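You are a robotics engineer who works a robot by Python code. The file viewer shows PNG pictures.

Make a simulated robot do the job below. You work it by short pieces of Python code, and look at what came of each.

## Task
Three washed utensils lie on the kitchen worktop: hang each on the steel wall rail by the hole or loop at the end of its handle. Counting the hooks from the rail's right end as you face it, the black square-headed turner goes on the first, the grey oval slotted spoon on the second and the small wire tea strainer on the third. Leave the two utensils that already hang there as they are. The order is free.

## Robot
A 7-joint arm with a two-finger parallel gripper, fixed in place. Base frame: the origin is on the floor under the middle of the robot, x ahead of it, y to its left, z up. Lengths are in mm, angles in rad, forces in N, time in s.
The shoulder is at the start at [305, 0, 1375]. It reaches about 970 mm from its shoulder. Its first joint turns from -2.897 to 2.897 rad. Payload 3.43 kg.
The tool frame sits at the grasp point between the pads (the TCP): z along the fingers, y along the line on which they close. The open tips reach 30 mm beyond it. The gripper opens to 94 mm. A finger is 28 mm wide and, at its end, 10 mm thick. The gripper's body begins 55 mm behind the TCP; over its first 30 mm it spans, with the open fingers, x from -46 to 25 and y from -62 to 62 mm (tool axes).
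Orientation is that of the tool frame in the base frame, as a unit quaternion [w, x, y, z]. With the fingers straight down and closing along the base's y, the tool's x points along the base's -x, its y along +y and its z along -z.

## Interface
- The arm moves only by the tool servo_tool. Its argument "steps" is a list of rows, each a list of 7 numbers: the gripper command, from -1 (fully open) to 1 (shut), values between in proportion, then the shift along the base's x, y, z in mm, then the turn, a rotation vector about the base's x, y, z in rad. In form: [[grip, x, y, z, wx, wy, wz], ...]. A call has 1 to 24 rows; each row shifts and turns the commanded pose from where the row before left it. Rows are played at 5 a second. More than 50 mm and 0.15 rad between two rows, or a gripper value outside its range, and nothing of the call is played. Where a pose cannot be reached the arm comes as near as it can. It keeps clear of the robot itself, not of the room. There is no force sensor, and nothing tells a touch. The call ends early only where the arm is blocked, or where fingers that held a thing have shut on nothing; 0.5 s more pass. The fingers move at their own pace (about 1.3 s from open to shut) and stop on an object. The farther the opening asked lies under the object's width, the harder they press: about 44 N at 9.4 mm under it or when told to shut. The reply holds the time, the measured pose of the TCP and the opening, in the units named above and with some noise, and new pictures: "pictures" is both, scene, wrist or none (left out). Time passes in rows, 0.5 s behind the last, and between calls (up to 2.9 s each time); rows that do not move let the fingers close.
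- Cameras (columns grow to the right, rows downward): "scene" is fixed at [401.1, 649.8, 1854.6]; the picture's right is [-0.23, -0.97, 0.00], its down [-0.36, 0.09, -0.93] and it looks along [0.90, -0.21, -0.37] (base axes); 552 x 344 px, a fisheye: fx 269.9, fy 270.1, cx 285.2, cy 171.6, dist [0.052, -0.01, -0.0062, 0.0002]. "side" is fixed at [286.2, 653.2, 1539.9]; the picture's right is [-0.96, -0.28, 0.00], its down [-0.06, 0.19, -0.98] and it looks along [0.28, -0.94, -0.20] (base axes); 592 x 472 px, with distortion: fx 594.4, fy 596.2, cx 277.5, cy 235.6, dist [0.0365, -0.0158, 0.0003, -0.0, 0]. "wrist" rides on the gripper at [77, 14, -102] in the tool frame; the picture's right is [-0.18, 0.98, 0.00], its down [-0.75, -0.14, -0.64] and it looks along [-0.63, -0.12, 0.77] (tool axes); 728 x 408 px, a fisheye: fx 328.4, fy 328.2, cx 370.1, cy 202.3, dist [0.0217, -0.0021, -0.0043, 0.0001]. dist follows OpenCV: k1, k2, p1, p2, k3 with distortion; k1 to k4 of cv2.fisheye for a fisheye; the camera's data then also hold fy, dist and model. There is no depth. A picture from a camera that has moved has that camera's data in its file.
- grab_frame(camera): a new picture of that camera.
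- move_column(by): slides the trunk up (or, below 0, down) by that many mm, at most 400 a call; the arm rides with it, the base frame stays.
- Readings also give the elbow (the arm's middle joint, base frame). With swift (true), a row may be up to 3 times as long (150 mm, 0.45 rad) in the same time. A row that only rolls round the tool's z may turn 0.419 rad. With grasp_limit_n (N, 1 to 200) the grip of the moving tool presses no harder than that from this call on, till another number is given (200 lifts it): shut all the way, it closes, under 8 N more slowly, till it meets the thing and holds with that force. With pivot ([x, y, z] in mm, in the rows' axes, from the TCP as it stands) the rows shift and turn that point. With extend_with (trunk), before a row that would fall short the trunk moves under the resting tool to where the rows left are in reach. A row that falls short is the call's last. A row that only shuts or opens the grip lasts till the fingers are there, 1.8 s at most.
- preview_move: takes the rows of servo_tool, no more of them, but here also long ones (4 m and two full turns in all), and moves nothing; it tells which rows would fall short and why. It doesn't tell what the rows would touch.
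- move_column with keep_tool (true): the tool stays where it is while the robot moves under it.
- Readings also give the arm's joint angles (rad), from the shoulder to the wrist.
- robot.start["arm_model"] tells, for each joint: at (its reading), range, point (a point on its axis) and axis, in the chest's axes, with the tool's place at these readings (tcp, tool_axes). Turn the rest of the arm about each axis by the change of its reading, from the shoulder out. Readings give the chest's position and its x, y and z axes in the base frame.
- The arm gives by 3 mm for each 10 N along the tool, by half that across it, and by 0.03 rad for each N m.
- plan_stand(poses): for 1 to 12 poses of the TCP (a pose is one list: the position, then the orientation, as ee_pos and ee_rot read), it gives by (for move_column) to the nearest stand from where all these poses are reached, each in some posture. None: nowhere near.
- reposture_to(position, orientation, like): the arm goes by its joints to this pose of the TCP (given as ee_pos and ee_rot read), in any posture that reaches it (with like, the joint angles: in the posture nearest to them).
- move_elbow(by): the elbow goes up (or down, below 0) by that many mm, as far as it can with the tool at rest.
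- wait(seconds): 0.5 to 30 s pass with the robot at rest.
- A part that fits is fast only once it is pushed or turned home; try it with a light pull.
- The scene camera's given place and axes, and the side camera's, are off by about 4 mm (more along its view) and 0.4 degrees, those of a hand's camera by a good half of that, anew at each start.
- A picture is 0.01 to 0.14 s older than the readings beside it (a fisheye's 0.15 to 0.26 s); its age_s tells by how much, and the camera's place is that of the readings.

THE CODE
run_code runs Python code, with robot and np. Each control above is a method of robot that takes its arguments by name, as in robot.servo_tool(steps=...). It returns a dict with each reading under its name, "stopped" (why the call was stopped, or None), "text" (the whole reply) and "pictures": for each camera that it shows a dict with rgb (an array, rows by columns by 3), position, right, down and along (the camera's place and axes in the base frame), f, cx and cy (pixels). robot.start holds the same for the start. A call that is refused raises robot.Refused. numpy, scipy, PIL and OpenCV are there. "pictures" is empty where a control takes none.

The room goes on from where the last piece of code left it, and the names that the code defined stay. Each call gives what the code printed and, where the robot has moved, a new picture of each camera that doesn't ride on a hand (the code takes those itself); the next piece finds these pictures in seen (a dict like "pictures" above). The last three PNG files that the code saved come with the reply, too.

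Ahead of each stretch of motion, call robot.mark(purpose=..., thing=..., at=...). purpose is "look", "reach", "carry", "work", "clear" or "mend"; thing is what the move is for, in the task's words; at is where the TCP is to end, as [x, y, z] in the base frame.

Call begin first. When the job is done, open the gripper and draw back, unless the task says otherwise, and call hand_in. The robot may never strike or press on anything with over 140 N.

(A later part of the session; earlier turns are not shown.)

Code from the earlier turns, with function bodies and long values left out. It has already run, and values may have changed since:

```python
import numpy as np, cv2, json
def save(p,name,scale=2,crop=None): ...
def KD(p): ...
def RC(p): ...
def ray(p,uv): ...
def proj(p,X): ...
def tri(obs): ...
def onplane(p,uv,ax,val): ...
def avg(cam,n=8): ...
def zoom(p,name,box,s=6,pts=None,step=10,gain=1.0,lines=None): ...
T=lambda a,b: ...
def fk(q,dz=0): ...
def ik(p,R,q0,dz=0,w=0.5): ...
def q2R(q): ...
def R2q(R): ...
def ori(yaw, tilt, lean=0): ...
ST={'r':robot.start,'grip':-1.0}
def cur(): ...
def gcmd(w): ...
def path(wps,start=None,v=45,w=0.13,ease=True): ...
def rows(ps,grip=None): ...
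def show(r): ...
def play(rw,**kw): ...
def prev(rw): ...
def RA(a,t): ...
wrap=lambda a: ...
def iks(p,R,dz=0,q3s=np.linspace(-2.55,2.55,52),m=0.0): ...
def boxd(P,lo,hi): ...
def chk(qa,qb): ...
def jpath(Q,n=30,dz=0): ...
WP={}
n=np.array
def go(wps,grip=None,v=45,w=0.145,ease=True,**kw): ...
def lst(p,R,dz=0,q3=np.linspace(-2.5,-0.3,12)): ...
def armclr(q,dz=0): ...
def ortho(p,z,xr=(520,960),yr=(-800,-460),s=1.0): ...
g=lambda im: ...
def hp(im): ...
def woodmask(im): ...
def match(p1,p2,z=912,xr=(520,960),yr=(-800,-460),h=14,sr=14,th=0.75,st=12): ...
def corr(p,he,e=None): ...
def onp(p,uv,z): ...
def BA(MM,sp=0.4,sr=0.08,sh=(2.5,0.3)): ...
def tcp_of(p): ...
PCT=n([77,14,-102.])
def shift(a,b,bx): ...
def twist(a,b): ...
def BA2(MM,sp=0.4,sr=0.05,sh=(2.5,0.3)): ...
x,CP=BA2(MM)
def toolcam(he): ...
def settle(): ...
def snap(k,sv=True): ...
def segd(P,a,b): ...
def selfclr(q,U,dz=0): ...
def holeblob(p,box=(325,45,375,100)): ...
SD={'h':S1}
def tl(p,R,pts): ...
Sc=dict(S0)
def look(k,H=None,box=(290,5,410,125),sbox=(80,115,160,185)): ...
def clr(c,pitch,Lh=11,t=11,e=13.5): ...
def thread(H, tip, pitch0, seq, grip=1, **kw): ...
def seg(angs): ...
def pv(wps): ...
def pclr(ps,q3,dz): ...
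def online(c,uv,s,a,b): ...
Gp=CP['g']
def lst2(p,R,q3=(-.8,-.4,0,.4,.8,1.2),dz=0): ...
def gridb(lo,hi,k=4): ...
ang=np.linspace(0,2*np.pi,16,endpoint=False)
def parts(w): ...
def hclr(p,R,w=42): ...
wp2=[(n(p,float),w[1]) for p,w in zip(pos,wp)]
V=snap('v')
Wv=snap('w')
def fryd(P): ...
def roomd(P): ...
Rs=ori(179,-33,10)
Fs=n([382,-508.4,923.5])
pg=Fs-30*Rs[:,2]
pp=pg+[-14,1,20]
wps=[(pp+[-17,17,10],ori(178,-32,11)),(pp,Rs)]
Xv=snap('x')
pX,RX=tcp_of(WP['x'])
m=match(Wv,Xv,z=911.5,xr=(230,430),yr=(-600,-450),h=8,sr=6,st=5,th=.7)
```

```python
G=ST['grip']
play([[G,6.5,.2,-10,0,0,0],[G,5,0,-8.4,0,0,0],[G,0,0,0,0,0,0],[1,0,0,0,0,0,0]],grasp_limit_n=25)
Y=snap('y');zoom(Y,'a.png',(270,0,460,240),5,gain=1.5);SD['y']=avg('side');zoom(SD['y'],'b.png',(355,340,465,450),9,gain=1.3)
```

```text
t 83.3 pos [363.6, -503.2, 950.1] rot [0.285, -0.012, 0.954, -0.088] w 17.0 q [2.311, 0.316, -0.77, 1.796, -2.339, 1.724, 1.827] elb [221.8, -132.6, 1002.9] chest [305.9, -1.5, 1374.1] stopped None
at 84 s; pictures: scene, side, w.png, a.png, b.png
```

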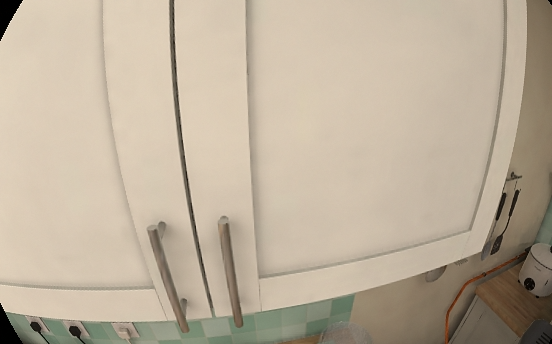

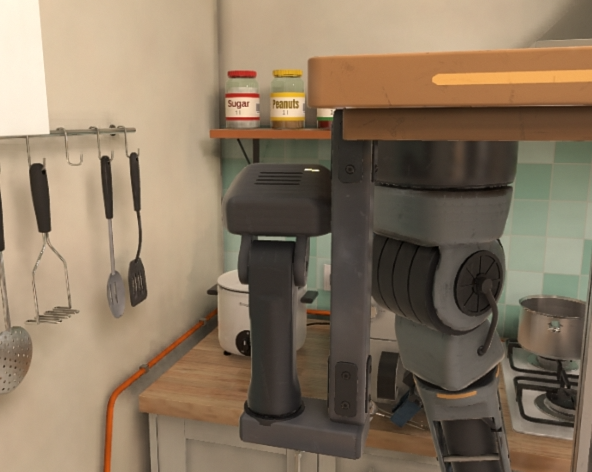

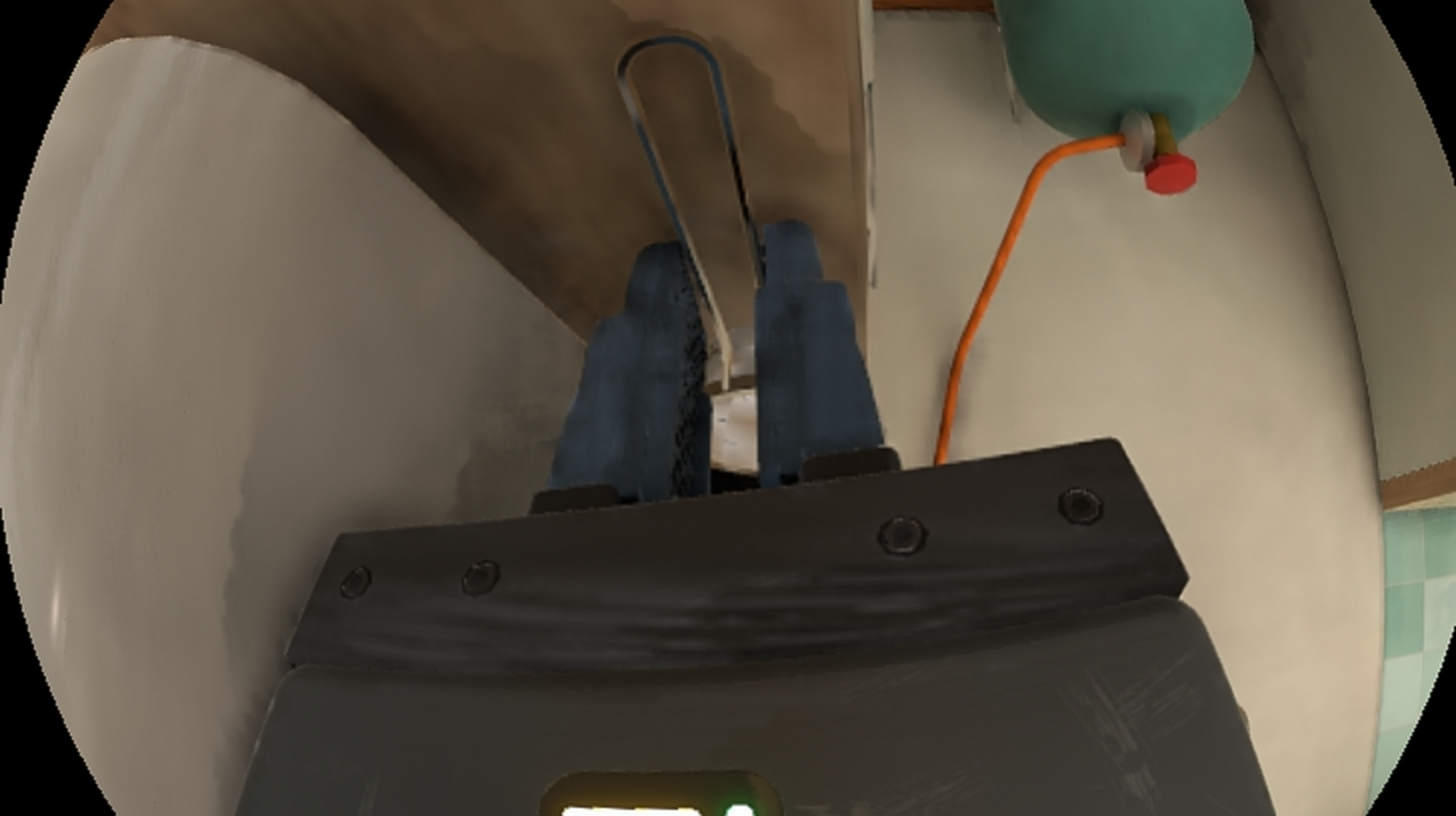

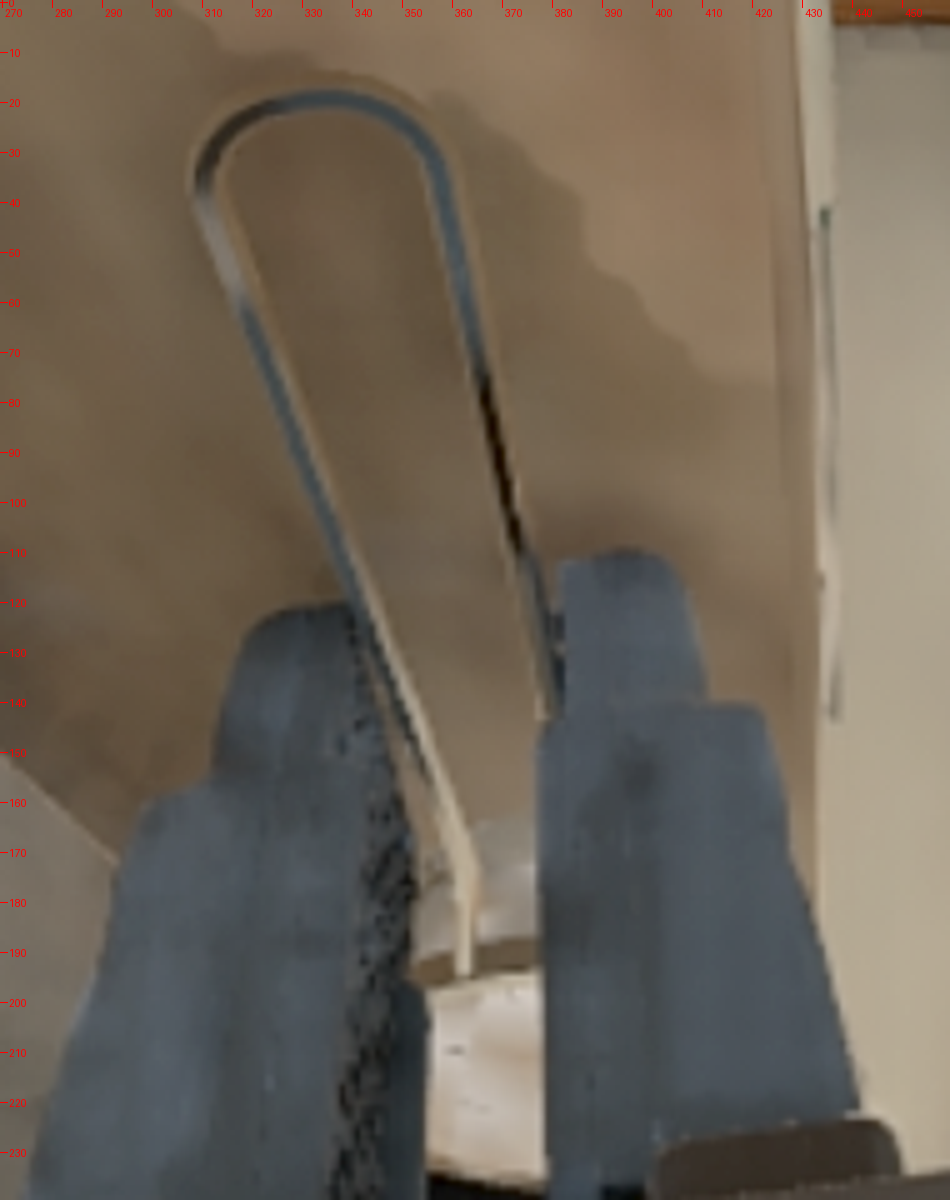

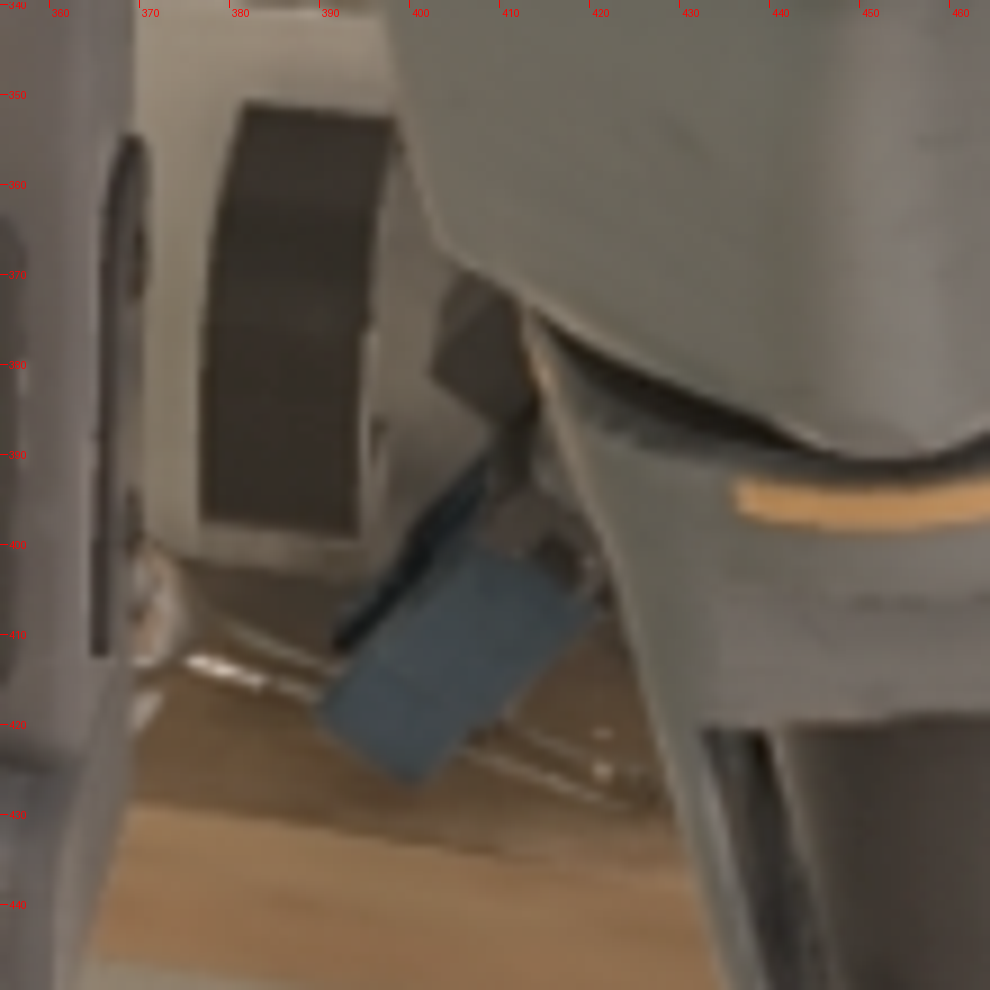

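```python
pY,RY=tcp_of(WP['y']);Y=CP['y']
En=onplane(Y,(332,19.3),2,914);ET=RY.T@(En-pY);print(En,ET)
SU=(np.vstack([np.c_[457+38*np.cos(ang),-506+38*np.sin(ang),945+9*np.cos(ang)],[[505,-506,955],[463,-506,912.5],En]])-pY)@RY
robot.mark(purpose='carry',thing='small wire tea strainer',at=[905,-272,1402])
play([[1,0,0,0,0,0,0],[1,-1,1,3,0,0,0],[1,-1,5,6,0,0,0],[1,0,16,3,0,0,0],[1,2,28,2,0,0,0],[1,4,30,5,0,0,0],[1,4,15,6,0,0,0]],grasp_limit_n=38)
Z_=snap('z',False)
im=np.hstack([p['rgb'][0:240,280:460] for p in (Y,Z_)]);save((255*(im/255.)**0.7).astype(np.uint8),'a.png',4)
R=ori(0,64);pf=n([897,-269,1494])-R@ET
wp3=[((440,-370,1045),wp2[10][1]),((510,-350,1105),wp2[9][1]),((580,-335,1160),wp2[8][1]),((645,-322,1215),wp2[7][1]),((710,-308,1275),wp2[6][1]),((770,-295,1335),wp2[5][1]),(pf,R)]
ps=path(wp3,v=42,w=.145);prev(rows(ps));print([round(roomd(p+SU@R.T).min()) for p,R in ps],[min(hclr(p,R,17).values()) for p,R in ps],[round((p+SU@R.T)[:,0].max()) for p,R in ps])
```

```text
[ 316.2 -506.7  914. ] [60.2988571   0.06769674  3.60214369]
t 85.6 pos [371.4, -405.1, 975.7] rot [0.284, -0.012, 0.955, -0.089] w 16.6 q [2.403, 0.068, -0.74, 2.124, -2.45, 1.939, 1.789] elb [282.9, -56.6, 975.9] chest [306.0, -1.2, 1374.1] stopped None
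24 every row is in reach
[40, 52, 74, 72, 71, 71, 71, 80, 101, 128, 144, 161, 180, 198, 221, 247, 277, 310, 334, 350, 371, 389, 411, 431, 442] [42, 45, 54, 60, 72, 84, 102, 110, 109, 112, 116, 117, 126, 142, 158, 182, 212, 238, 240, 244, 252, 295, 341, 388, 412] [512, 520, 536, 551, 565, 579, 591, 603, 616, 630, 644, 657, 671, 684, 697, 712, 735, 758, 783, 808, 835, 859, 882, 905, 916]
at 86 s; pictures: scene, side, a.png
```

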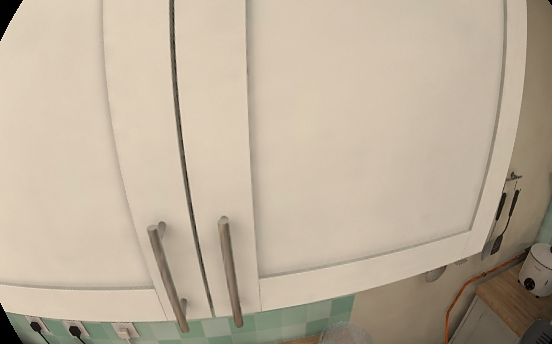

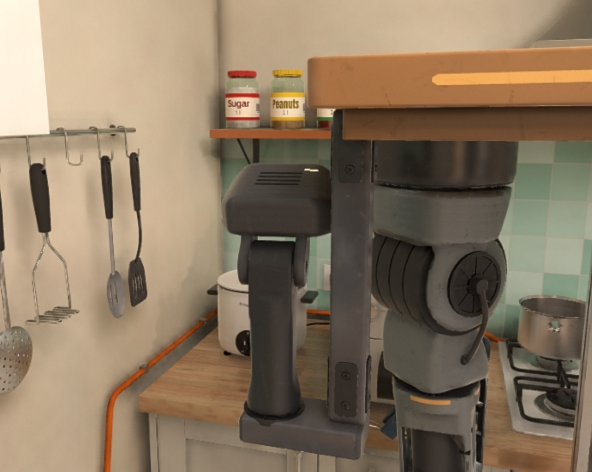

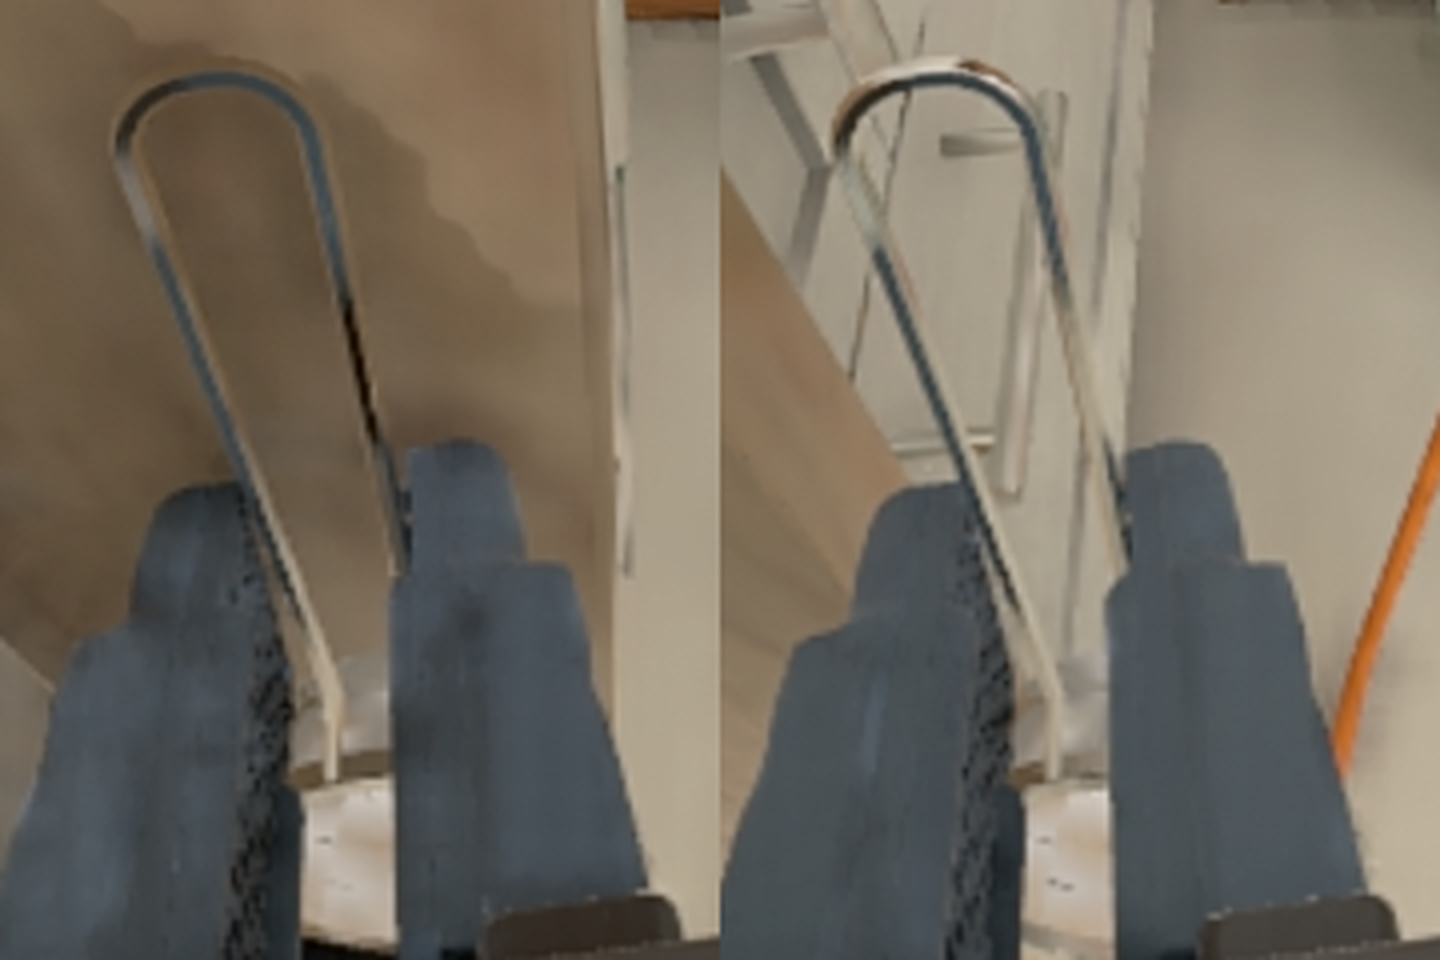

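```python
play(rows(ps))
A2=look('A2',H=ET,box=(290,0,410,125),sbox=(40,110,160,230));save(A2,'w.png',2)
```

```text
t 92.1 pos [867.7, -269.2, 1442.0] rot [0.002, 0.848, 0.0, 0.53] w 16.6 q [1.335, 1.335, -0.909, 1.963, -2.079, 1.258, 0.436] elb [427.6, -379.9, 1303.4] chest [307.3, -0.8, 1372.4] stopped None
tcp [ 867.7 -271.5 1440.6] hole [ 897.4 -271.6 1493.2] tilt 64.0
at 93 s; pictures: scene, side, a.png, b.png, w.png
```

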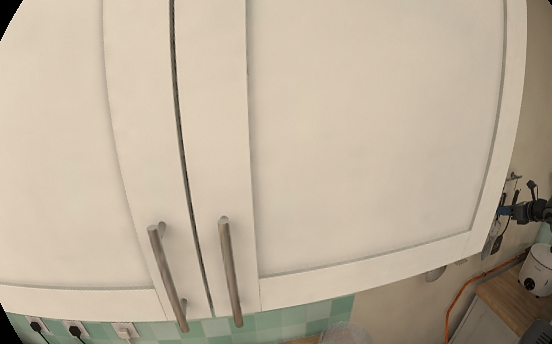

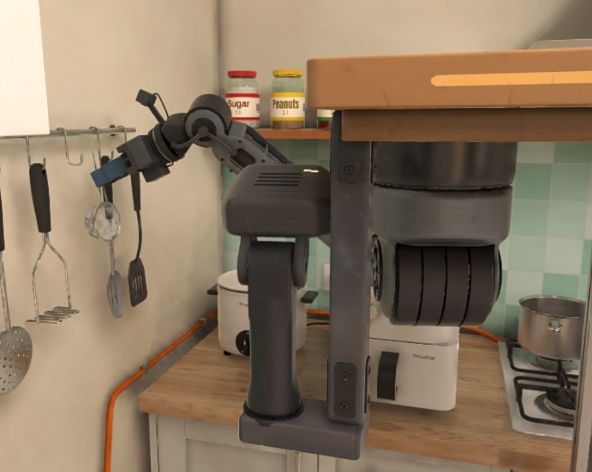

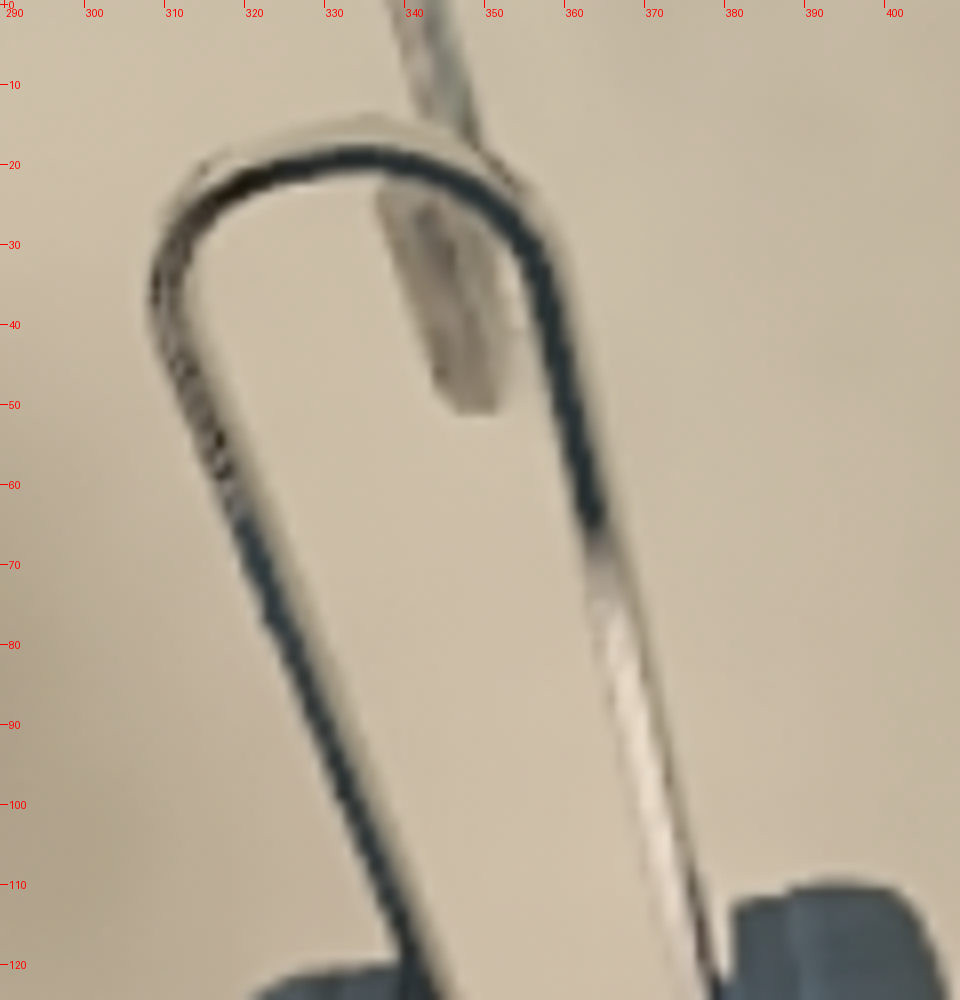

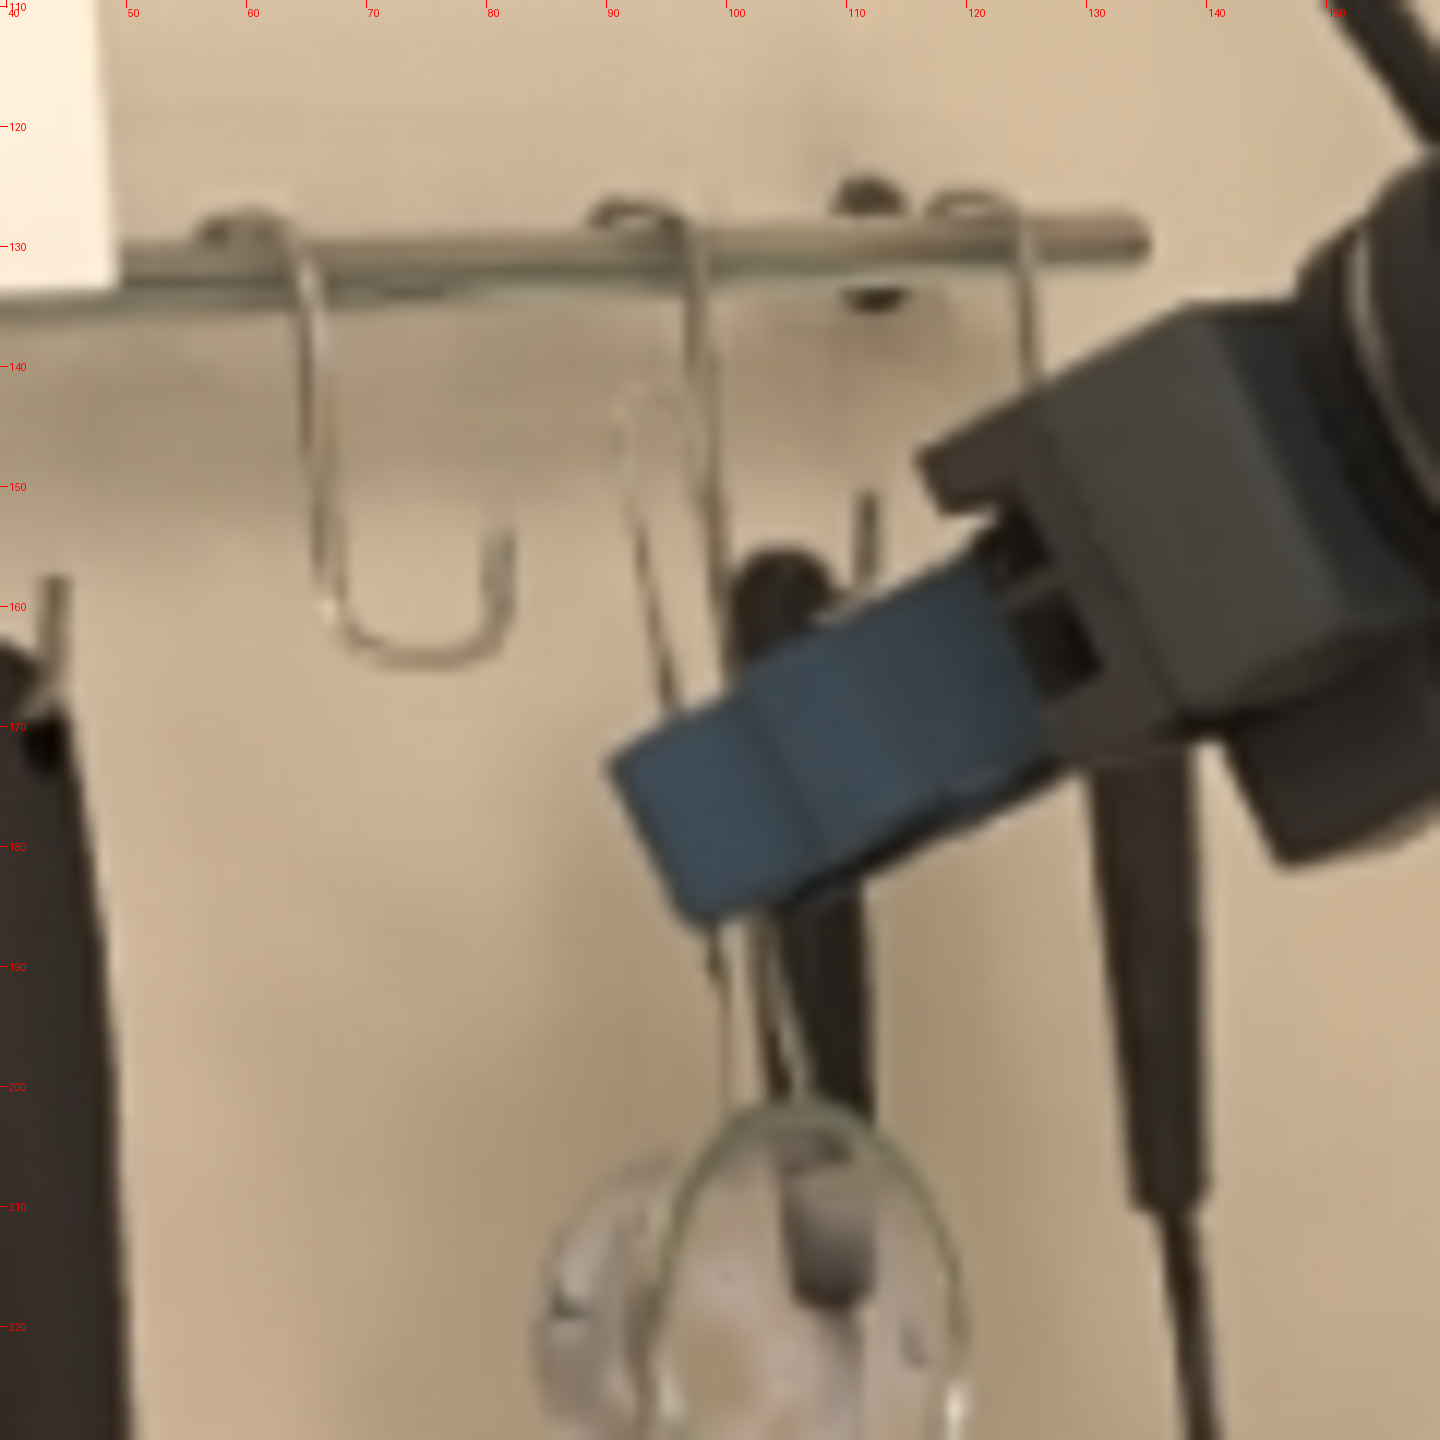

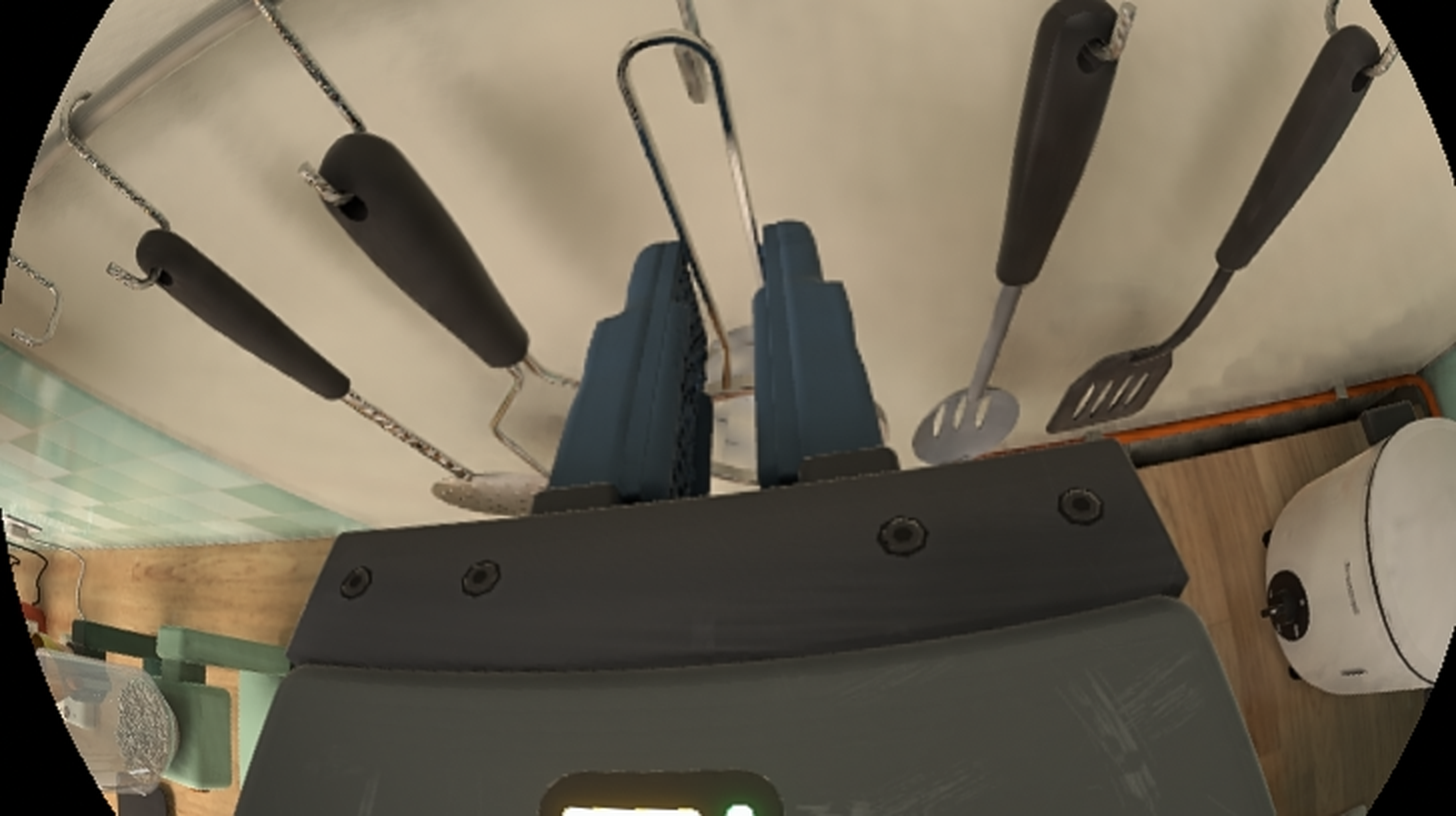

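```python
print('loop end',tri([(A2,n((330.5,18.3))),(Sc,n((94,142)))]))
print('tip',tri([(A2,n((340.7,22))),(Sc,n((81,153.2)))]),'bend',onplane(A2,(347.5,47),0,926),'shank',onplane(A2,(343,5),0,952))
print([online(A2,uv,Sc,(92,152),(95.3,168)).round(1) for uv in [(310.5,38),(322,68),(336,105)]])
print([online(A2,uv,Sc,(97,146),(100.3,165)).round(1) for uv in [(357.5,32),(364.5,66),(373,102)]])
print('bowl',onplane(Sc,(83.7,221),1,-271))
```

```text
loop end (array([ 897.3, -271.5, 1492.5]), [[1.6, 3.0], [-0.4, -0.5]])
tip (array([ 924.3, -270.5, 1472.3]), [[1.1, 2.0], [-0.4, -0.4]]) bend [ 926.  -270.  1458.1] shank [ 952.  -269.9 1464.9]
[array([ 898.1, -262.8, 1487.1]), array([ 896.3, -263.3, 1474.3]), array([ 893.7, -263.9, 1456.1])]
[array([ 896. , -278.5, 1487.2]), array([ 894.1, -278.3, 1473.5]), array([ 892. , -278.5, 1456.2])]
bowl [ 927.6 -271.  1349.5]
at 93 s; pictures: none, as the robot has not moved
```

```python
robot.mark(purpose='carry',thing='small wire tea strainer',at=[909,-270,1405])
play([[1,6,.6,-5,0,0,0],[1,11,0,-4,0,0,0],[1,12,0,0,0,0,0],[1,9,0,-2,0,0,0],[1,3,0,-9,0,0,0],[1,0,0,-10,0,0,0],[1,0,0,-5.5,0,0,0]])
B2=look('B2',H=ET,box=(290,0,410,125),sbox=(40,120,160,260))
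```

```text
t 94.5 pos [908.8, -271.1, 1404.2] rot [0.003, 0.848, -0.001, 0.53] w 16.7 q [1.285, 1.297, -0.979, 1.887, -2.155, 1.18, 0.415] elb [446.8, -366.7, 1290.7] chest [308.4, -0.1, 1374.9] stopped None
tcp [ 908.6 -271.9 1404. ] hole [ 938.3 -271.8 1456.6] tilt 64.0
at 95 s; pictures: scene, side, a.png, b.png
```

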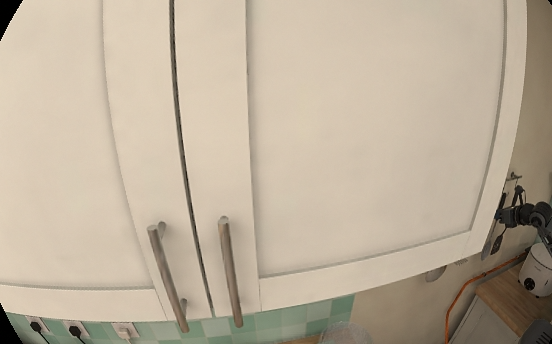

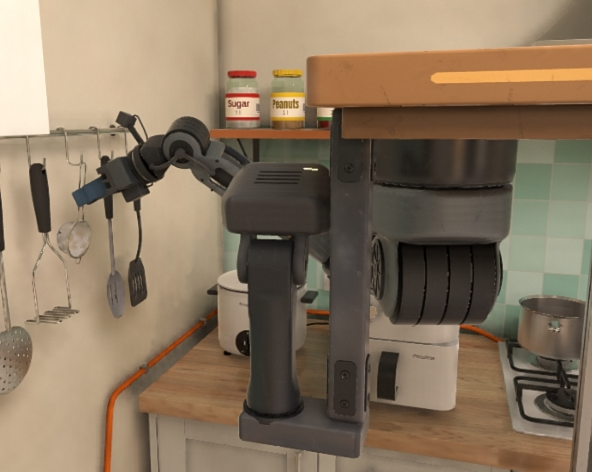

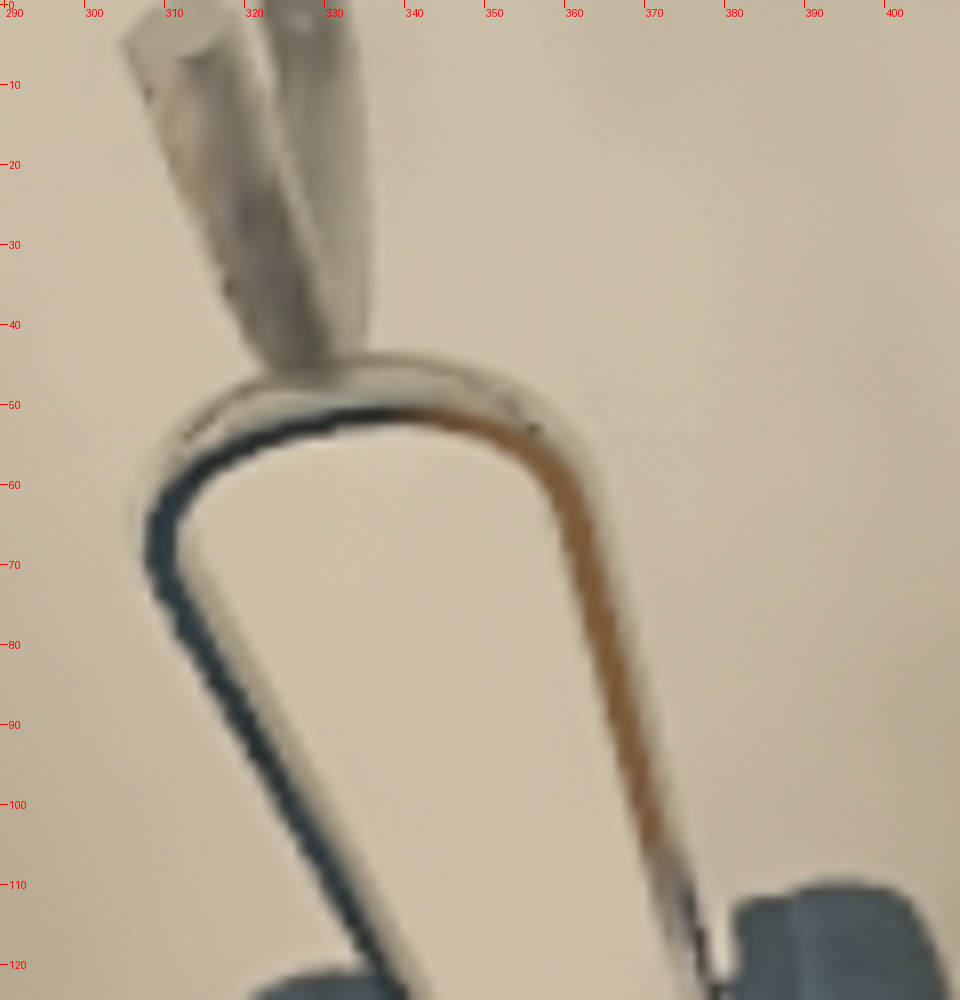

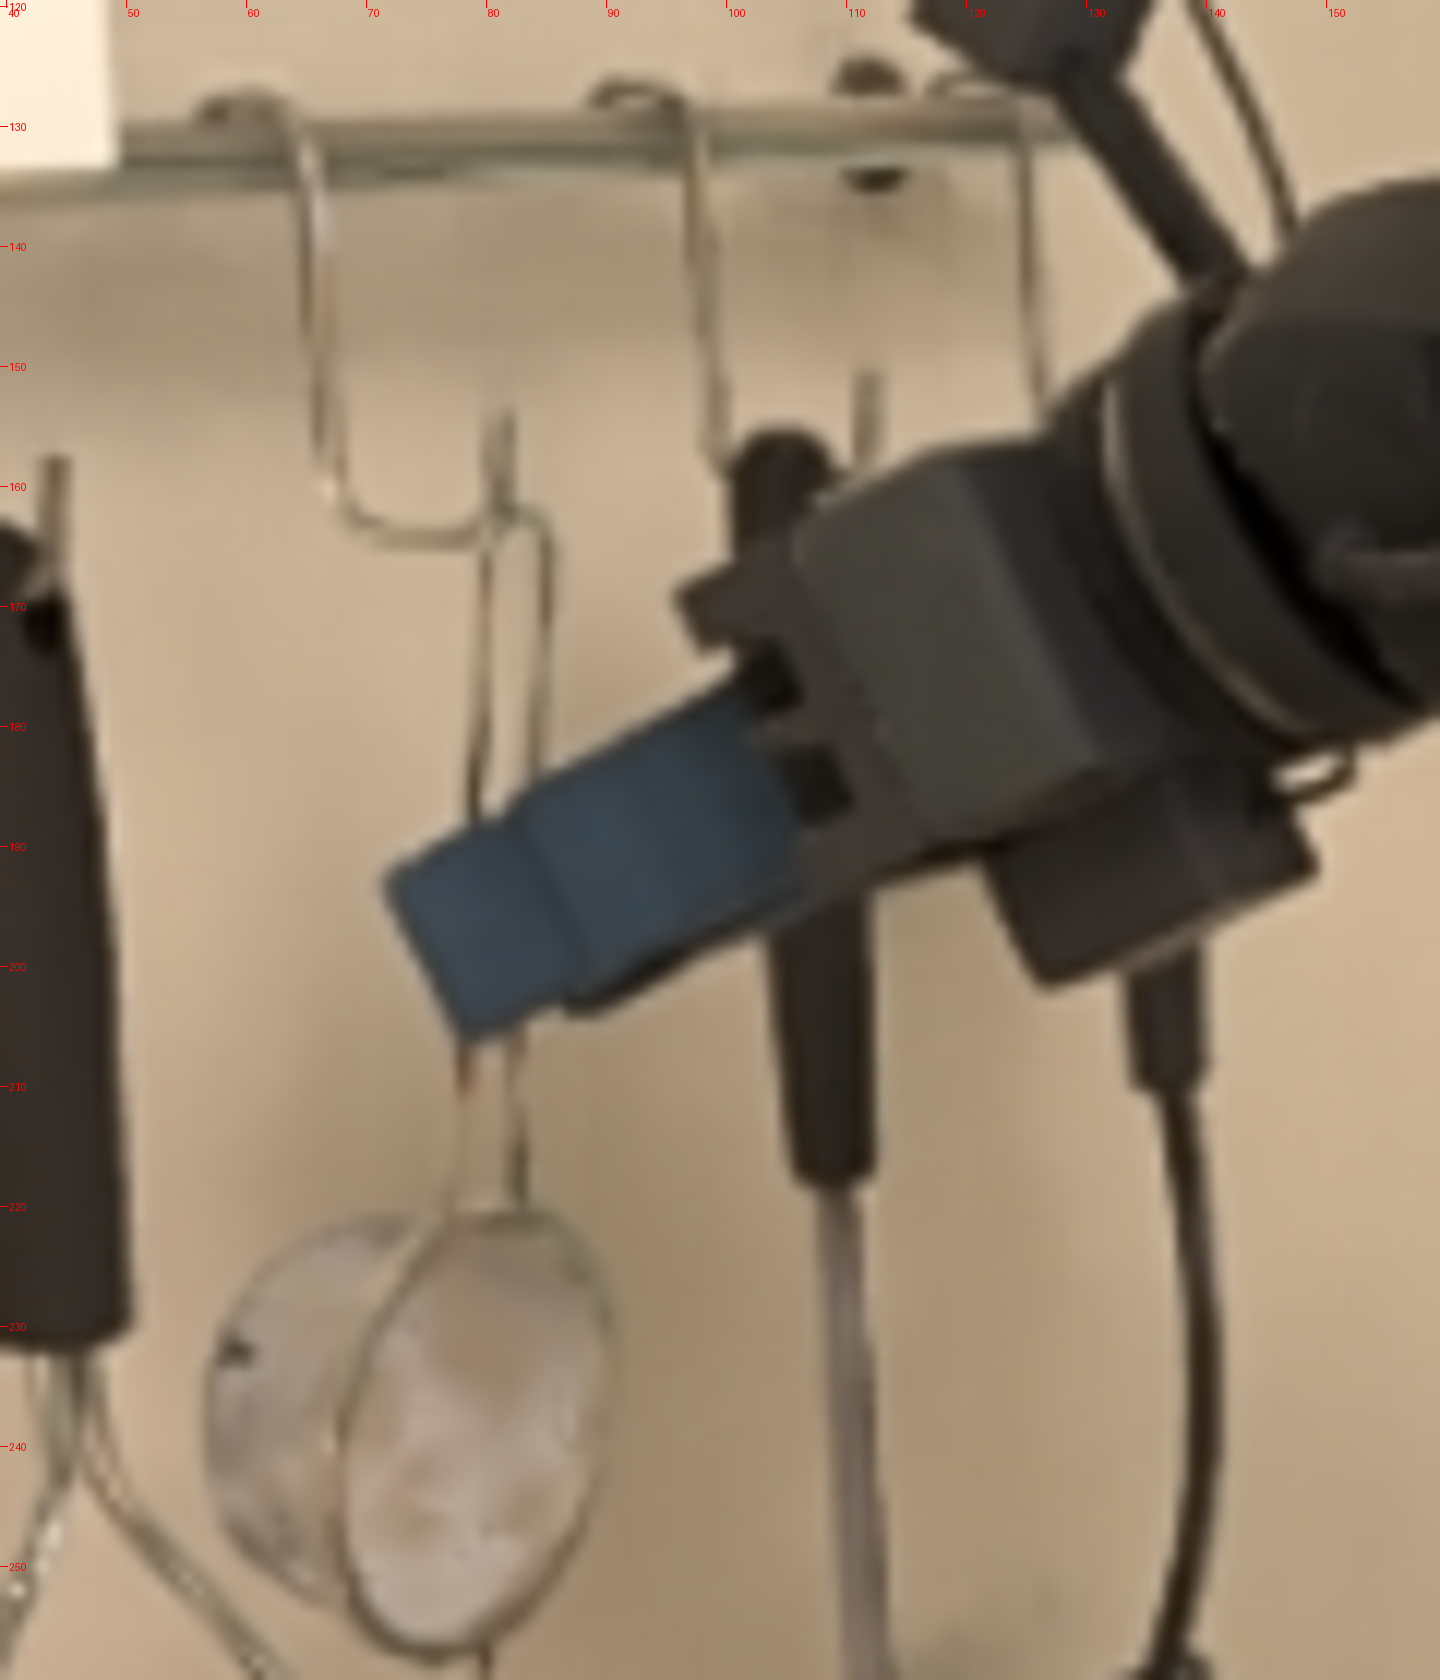

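```python
pB,RB=tcp_of(WP['B2'])
En,e=tri([(B2,n((332,49.3))),(Sc,n((82.3,162.3)))]);print(En,e,RB.T@(En-pB))
a=n([online(B2,uv,Sc,(79.9,168),(79,187)) for uv in [(310,70),(324,96),(338,121)]]);b=n([online(B2,uv,Sc,(85.2,168),(84.2,184)) for uv in [(362,63),(368.3,92),(375,120)]]);print(a.round(1),b.round(1))
c=onplane(Sc,(82.4,165),1,-271);d=onplane(Sc,(80,212),1,-271);pit=np.degrees(np.arctan2(c[2]-d[2],c[0]-d[0]));print('pitch',pit)
print('tip',tri([(B2,n((311.5,2.5))),(Sc,n((81,153.2)))]))
ET=RB.T@(En-pB)
for t in (-4,1,6):
    R=ori(0,t);p=n([928.5,-270.5,1486])-R@ET;print(t,p.round(),(p+R@PCT).round())
    for q,e in iks(p,R,0,np.linspace(-1.8,-1,5)):
        if q[1]>0 and q[4]<0: print('   ',q.round(2),e.round())
    wps=[(n([908,-271,1462])-ori(0,56)@ET,ori(0,56)),(n([910,-270.5,1488])-ori(0,20)@ET,ori(0,20)),(p,R)]
    prev(rows(path(wps,v=20,w=.1)))
print([onplane(Sc,uv,1,-384) for uv in [(99.5,62),(104,73)]],CP['i']['position'])
```

```text
[ 923.4 -271.9 1455.7] [[0.5, 1.0], [-0.1, -0.1]] [52.93584629  0.15068948 -9.38281421]
[[ 922.5 -263.7 1450.6]
 [ 924.7 -264.  1436.1]
 [ 927.4 -264.6 1418.2]] [[ 922.3 -279.3 1449.7]
 [ 924.2 -278.9 1434.8]
 [ 926.8 -278.6 1416. ]]
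pitch 97.62992130118448
tip (array([ 923.9, -270.5, 1472. ]), [[0.8, 1.6], [-0.2, -0.2]])
-4 [ 875. -270. 1480.] [ 959. -284. 1577.]
    [ 0.93  2.09 -1.6   0.94 -1.12  1.91  0.07] [ 548. -258. 1572.]
13 every row is in reach
1 [ 876. -270. 1476.] [ 951. -284. 1579.]
    [ 1.    2.11 -1.6   1.05 -1.09  1.79  0.1 ] [ 527. -271. 1580.]
    [ 0.99  2.   -1.4   1.05 -1.27  1.9   0.15] [ 538. -283. 1548.]
13 every row is in reach
6 [ 877. -270. 1471.] [ 943. -284. 1581.]
    [ 1.06  2.13 -1.6   1.15 -1.06  1.66  0.13] [ 507. -281. 1586.]
    [ 1.05  2.   -1.4   1.15 -1.25  1.79  0.18] [ 519. -296. 1550.]
    [ 1.02  1.88 -1.2   1.15 -1.44  1.93  0.21] [ 537. -303. 1512.]
12 every row is in reach
[array([ 947.7, -384. , 1636.3]), array([ 939.4, -384. , 1616. ])] [ 925.6387307  -385.87184676 1621.04071005]
at 95 s; pictures: scene, side
```

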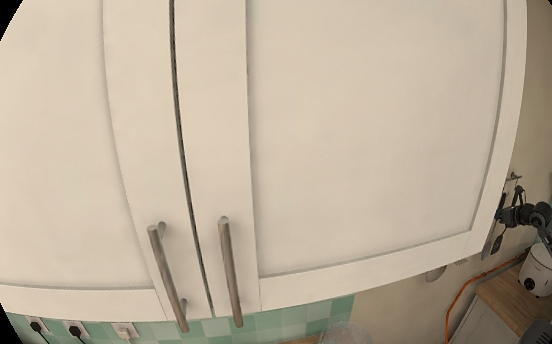

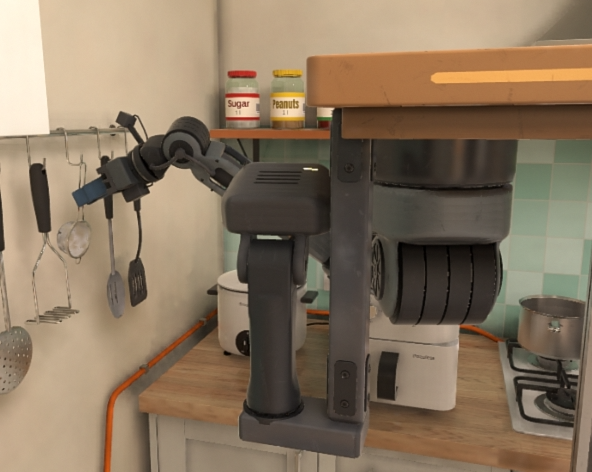

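```python
R=ori(0,10);p=n([917,-270.5,1489])-R@ET
robot.mark(purpose='mend',thing='small wire tea strainer',at=p.round().tolist())
r=go([(n([905,-271,1462])-ori(0,58)@ET,ori(0,58)),(n([906,-270.5,1486])-ori(0,28)@ET,ori(0,28)),(p,R)],v=16,w=.1)
C2=look('C2',H=ET,box=(280,0,400,125),sbox=(50,115,150,195))
```

```text
t 97.6 pos [866.5, -270.8, 1471.2] rot [-0.002, 0.996, 0.001, 0.085] w 16.7 q [1.084, 1.866, -1.161, 1.255, -1.438, 1.873, 0.258] elb [514.5, -322.1, 1507.4] chest [307.9, -2.0, 1374.0] stopped None
tcp [ 865.1 -271.4 1470.4] hole [ 915.6 -271.6 1488.7] tilt 9.8
at 98 s; pictures: scene, side, a.png, b.png
```

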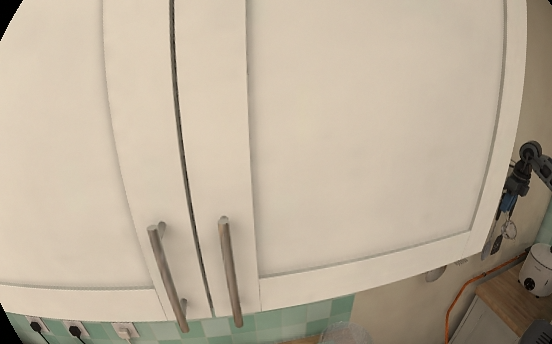

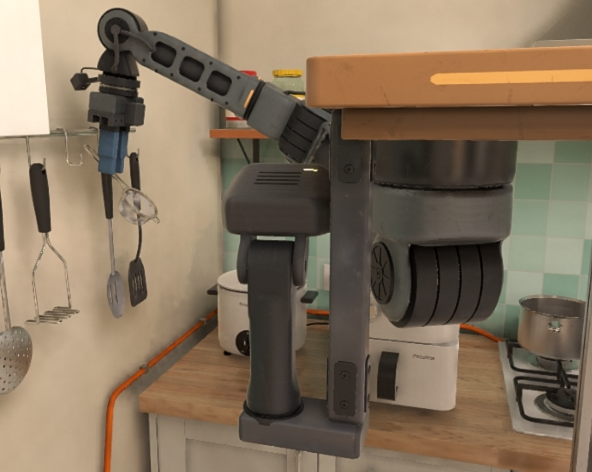

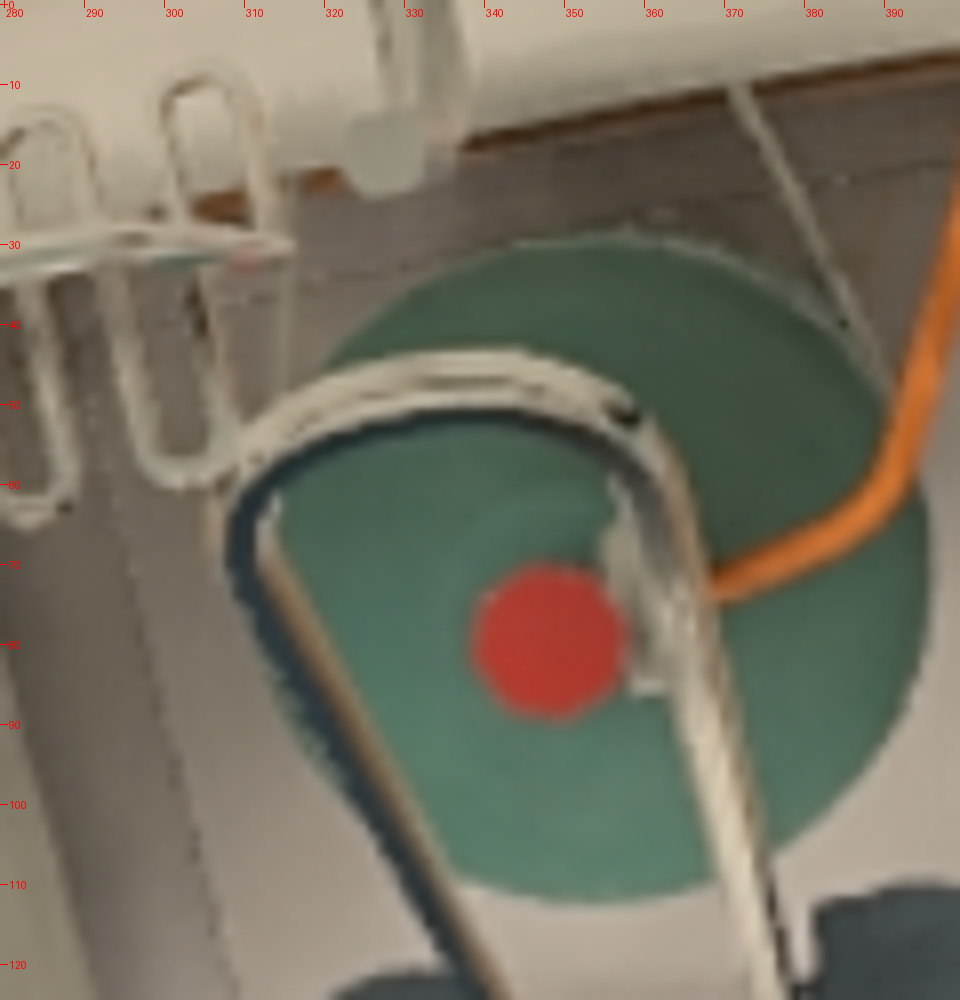

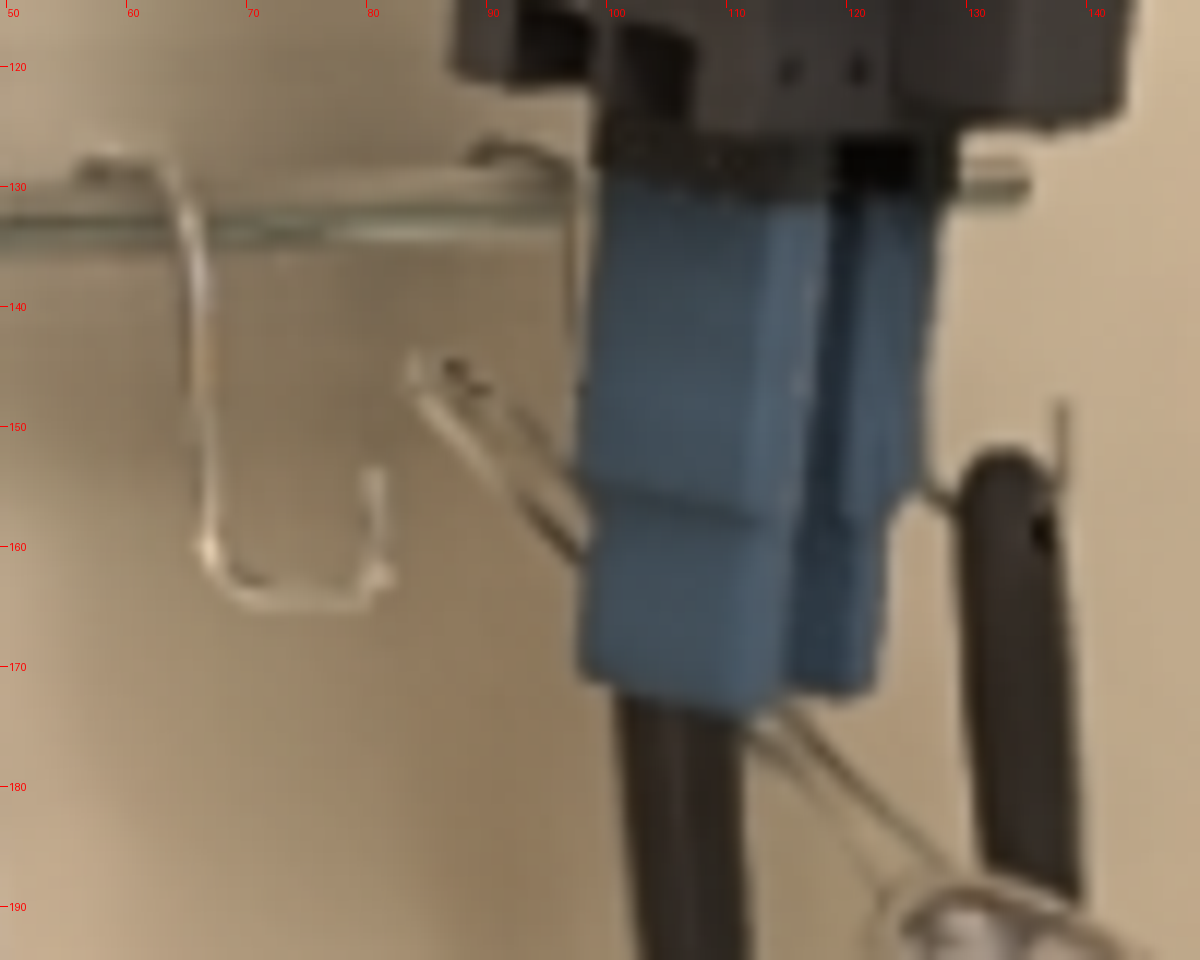

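```python
tp=onplane(C2,(327.5,18.5),2,1472);En=onplane(C2,(333,49.3),2,1488.7)
l,r_=onplane(C2,(310,68),2,1484),onplane(C2,(362,61),2,1484);print(tp,En,l,r_)
d=tp+[4.8,0,0]-En;d[1]=tp[1]-(l[1]+r_[1])/2;print(d)
robot.mark(purpose='carry',thing='small wire tea strainer',at=(cur()[0]+d+[0,0,-5]).round().tolist())
play([[1,d[0]*.5,d[1],-2,0,0,0],[1,d[0]*.5,0,-4,0,0,0],[1,0,0,-5,0,0,0],[1,0,0,d[2]+11,0,0,0],[1,0,0,-5,0,0,0]])
D2=look('D2',H=ET,box=(280,0,400,125),sbox=(50,115,150,195))
```

```text
[ 925.9 -269.3 1472. ] [ 915.9 -271.8 1488.7] [ 911.4 -262.9 1484. ] [ 910.5 -278.9 1484. ]
[ 14.8   1.6 -16.7]
t 99.3 pos [881.2, -268.3, 1449.4] rot [-0.002, 0.996, 0.001, 0.086] w 16.7 q [1.065, 1.84, -1.189, 1.251, -1.463, 1.841, 0.257] elb [522.1, -317.1, 1495.9] chest [308.0, -2.1, 1374.0] stopped None
tcp [ 878.8 -269.9 1448.1] hole [ 929.4 -270.1 1466.4] tilt 9.8
at 100 s; pictures: scene, side, a.png, b.png
```

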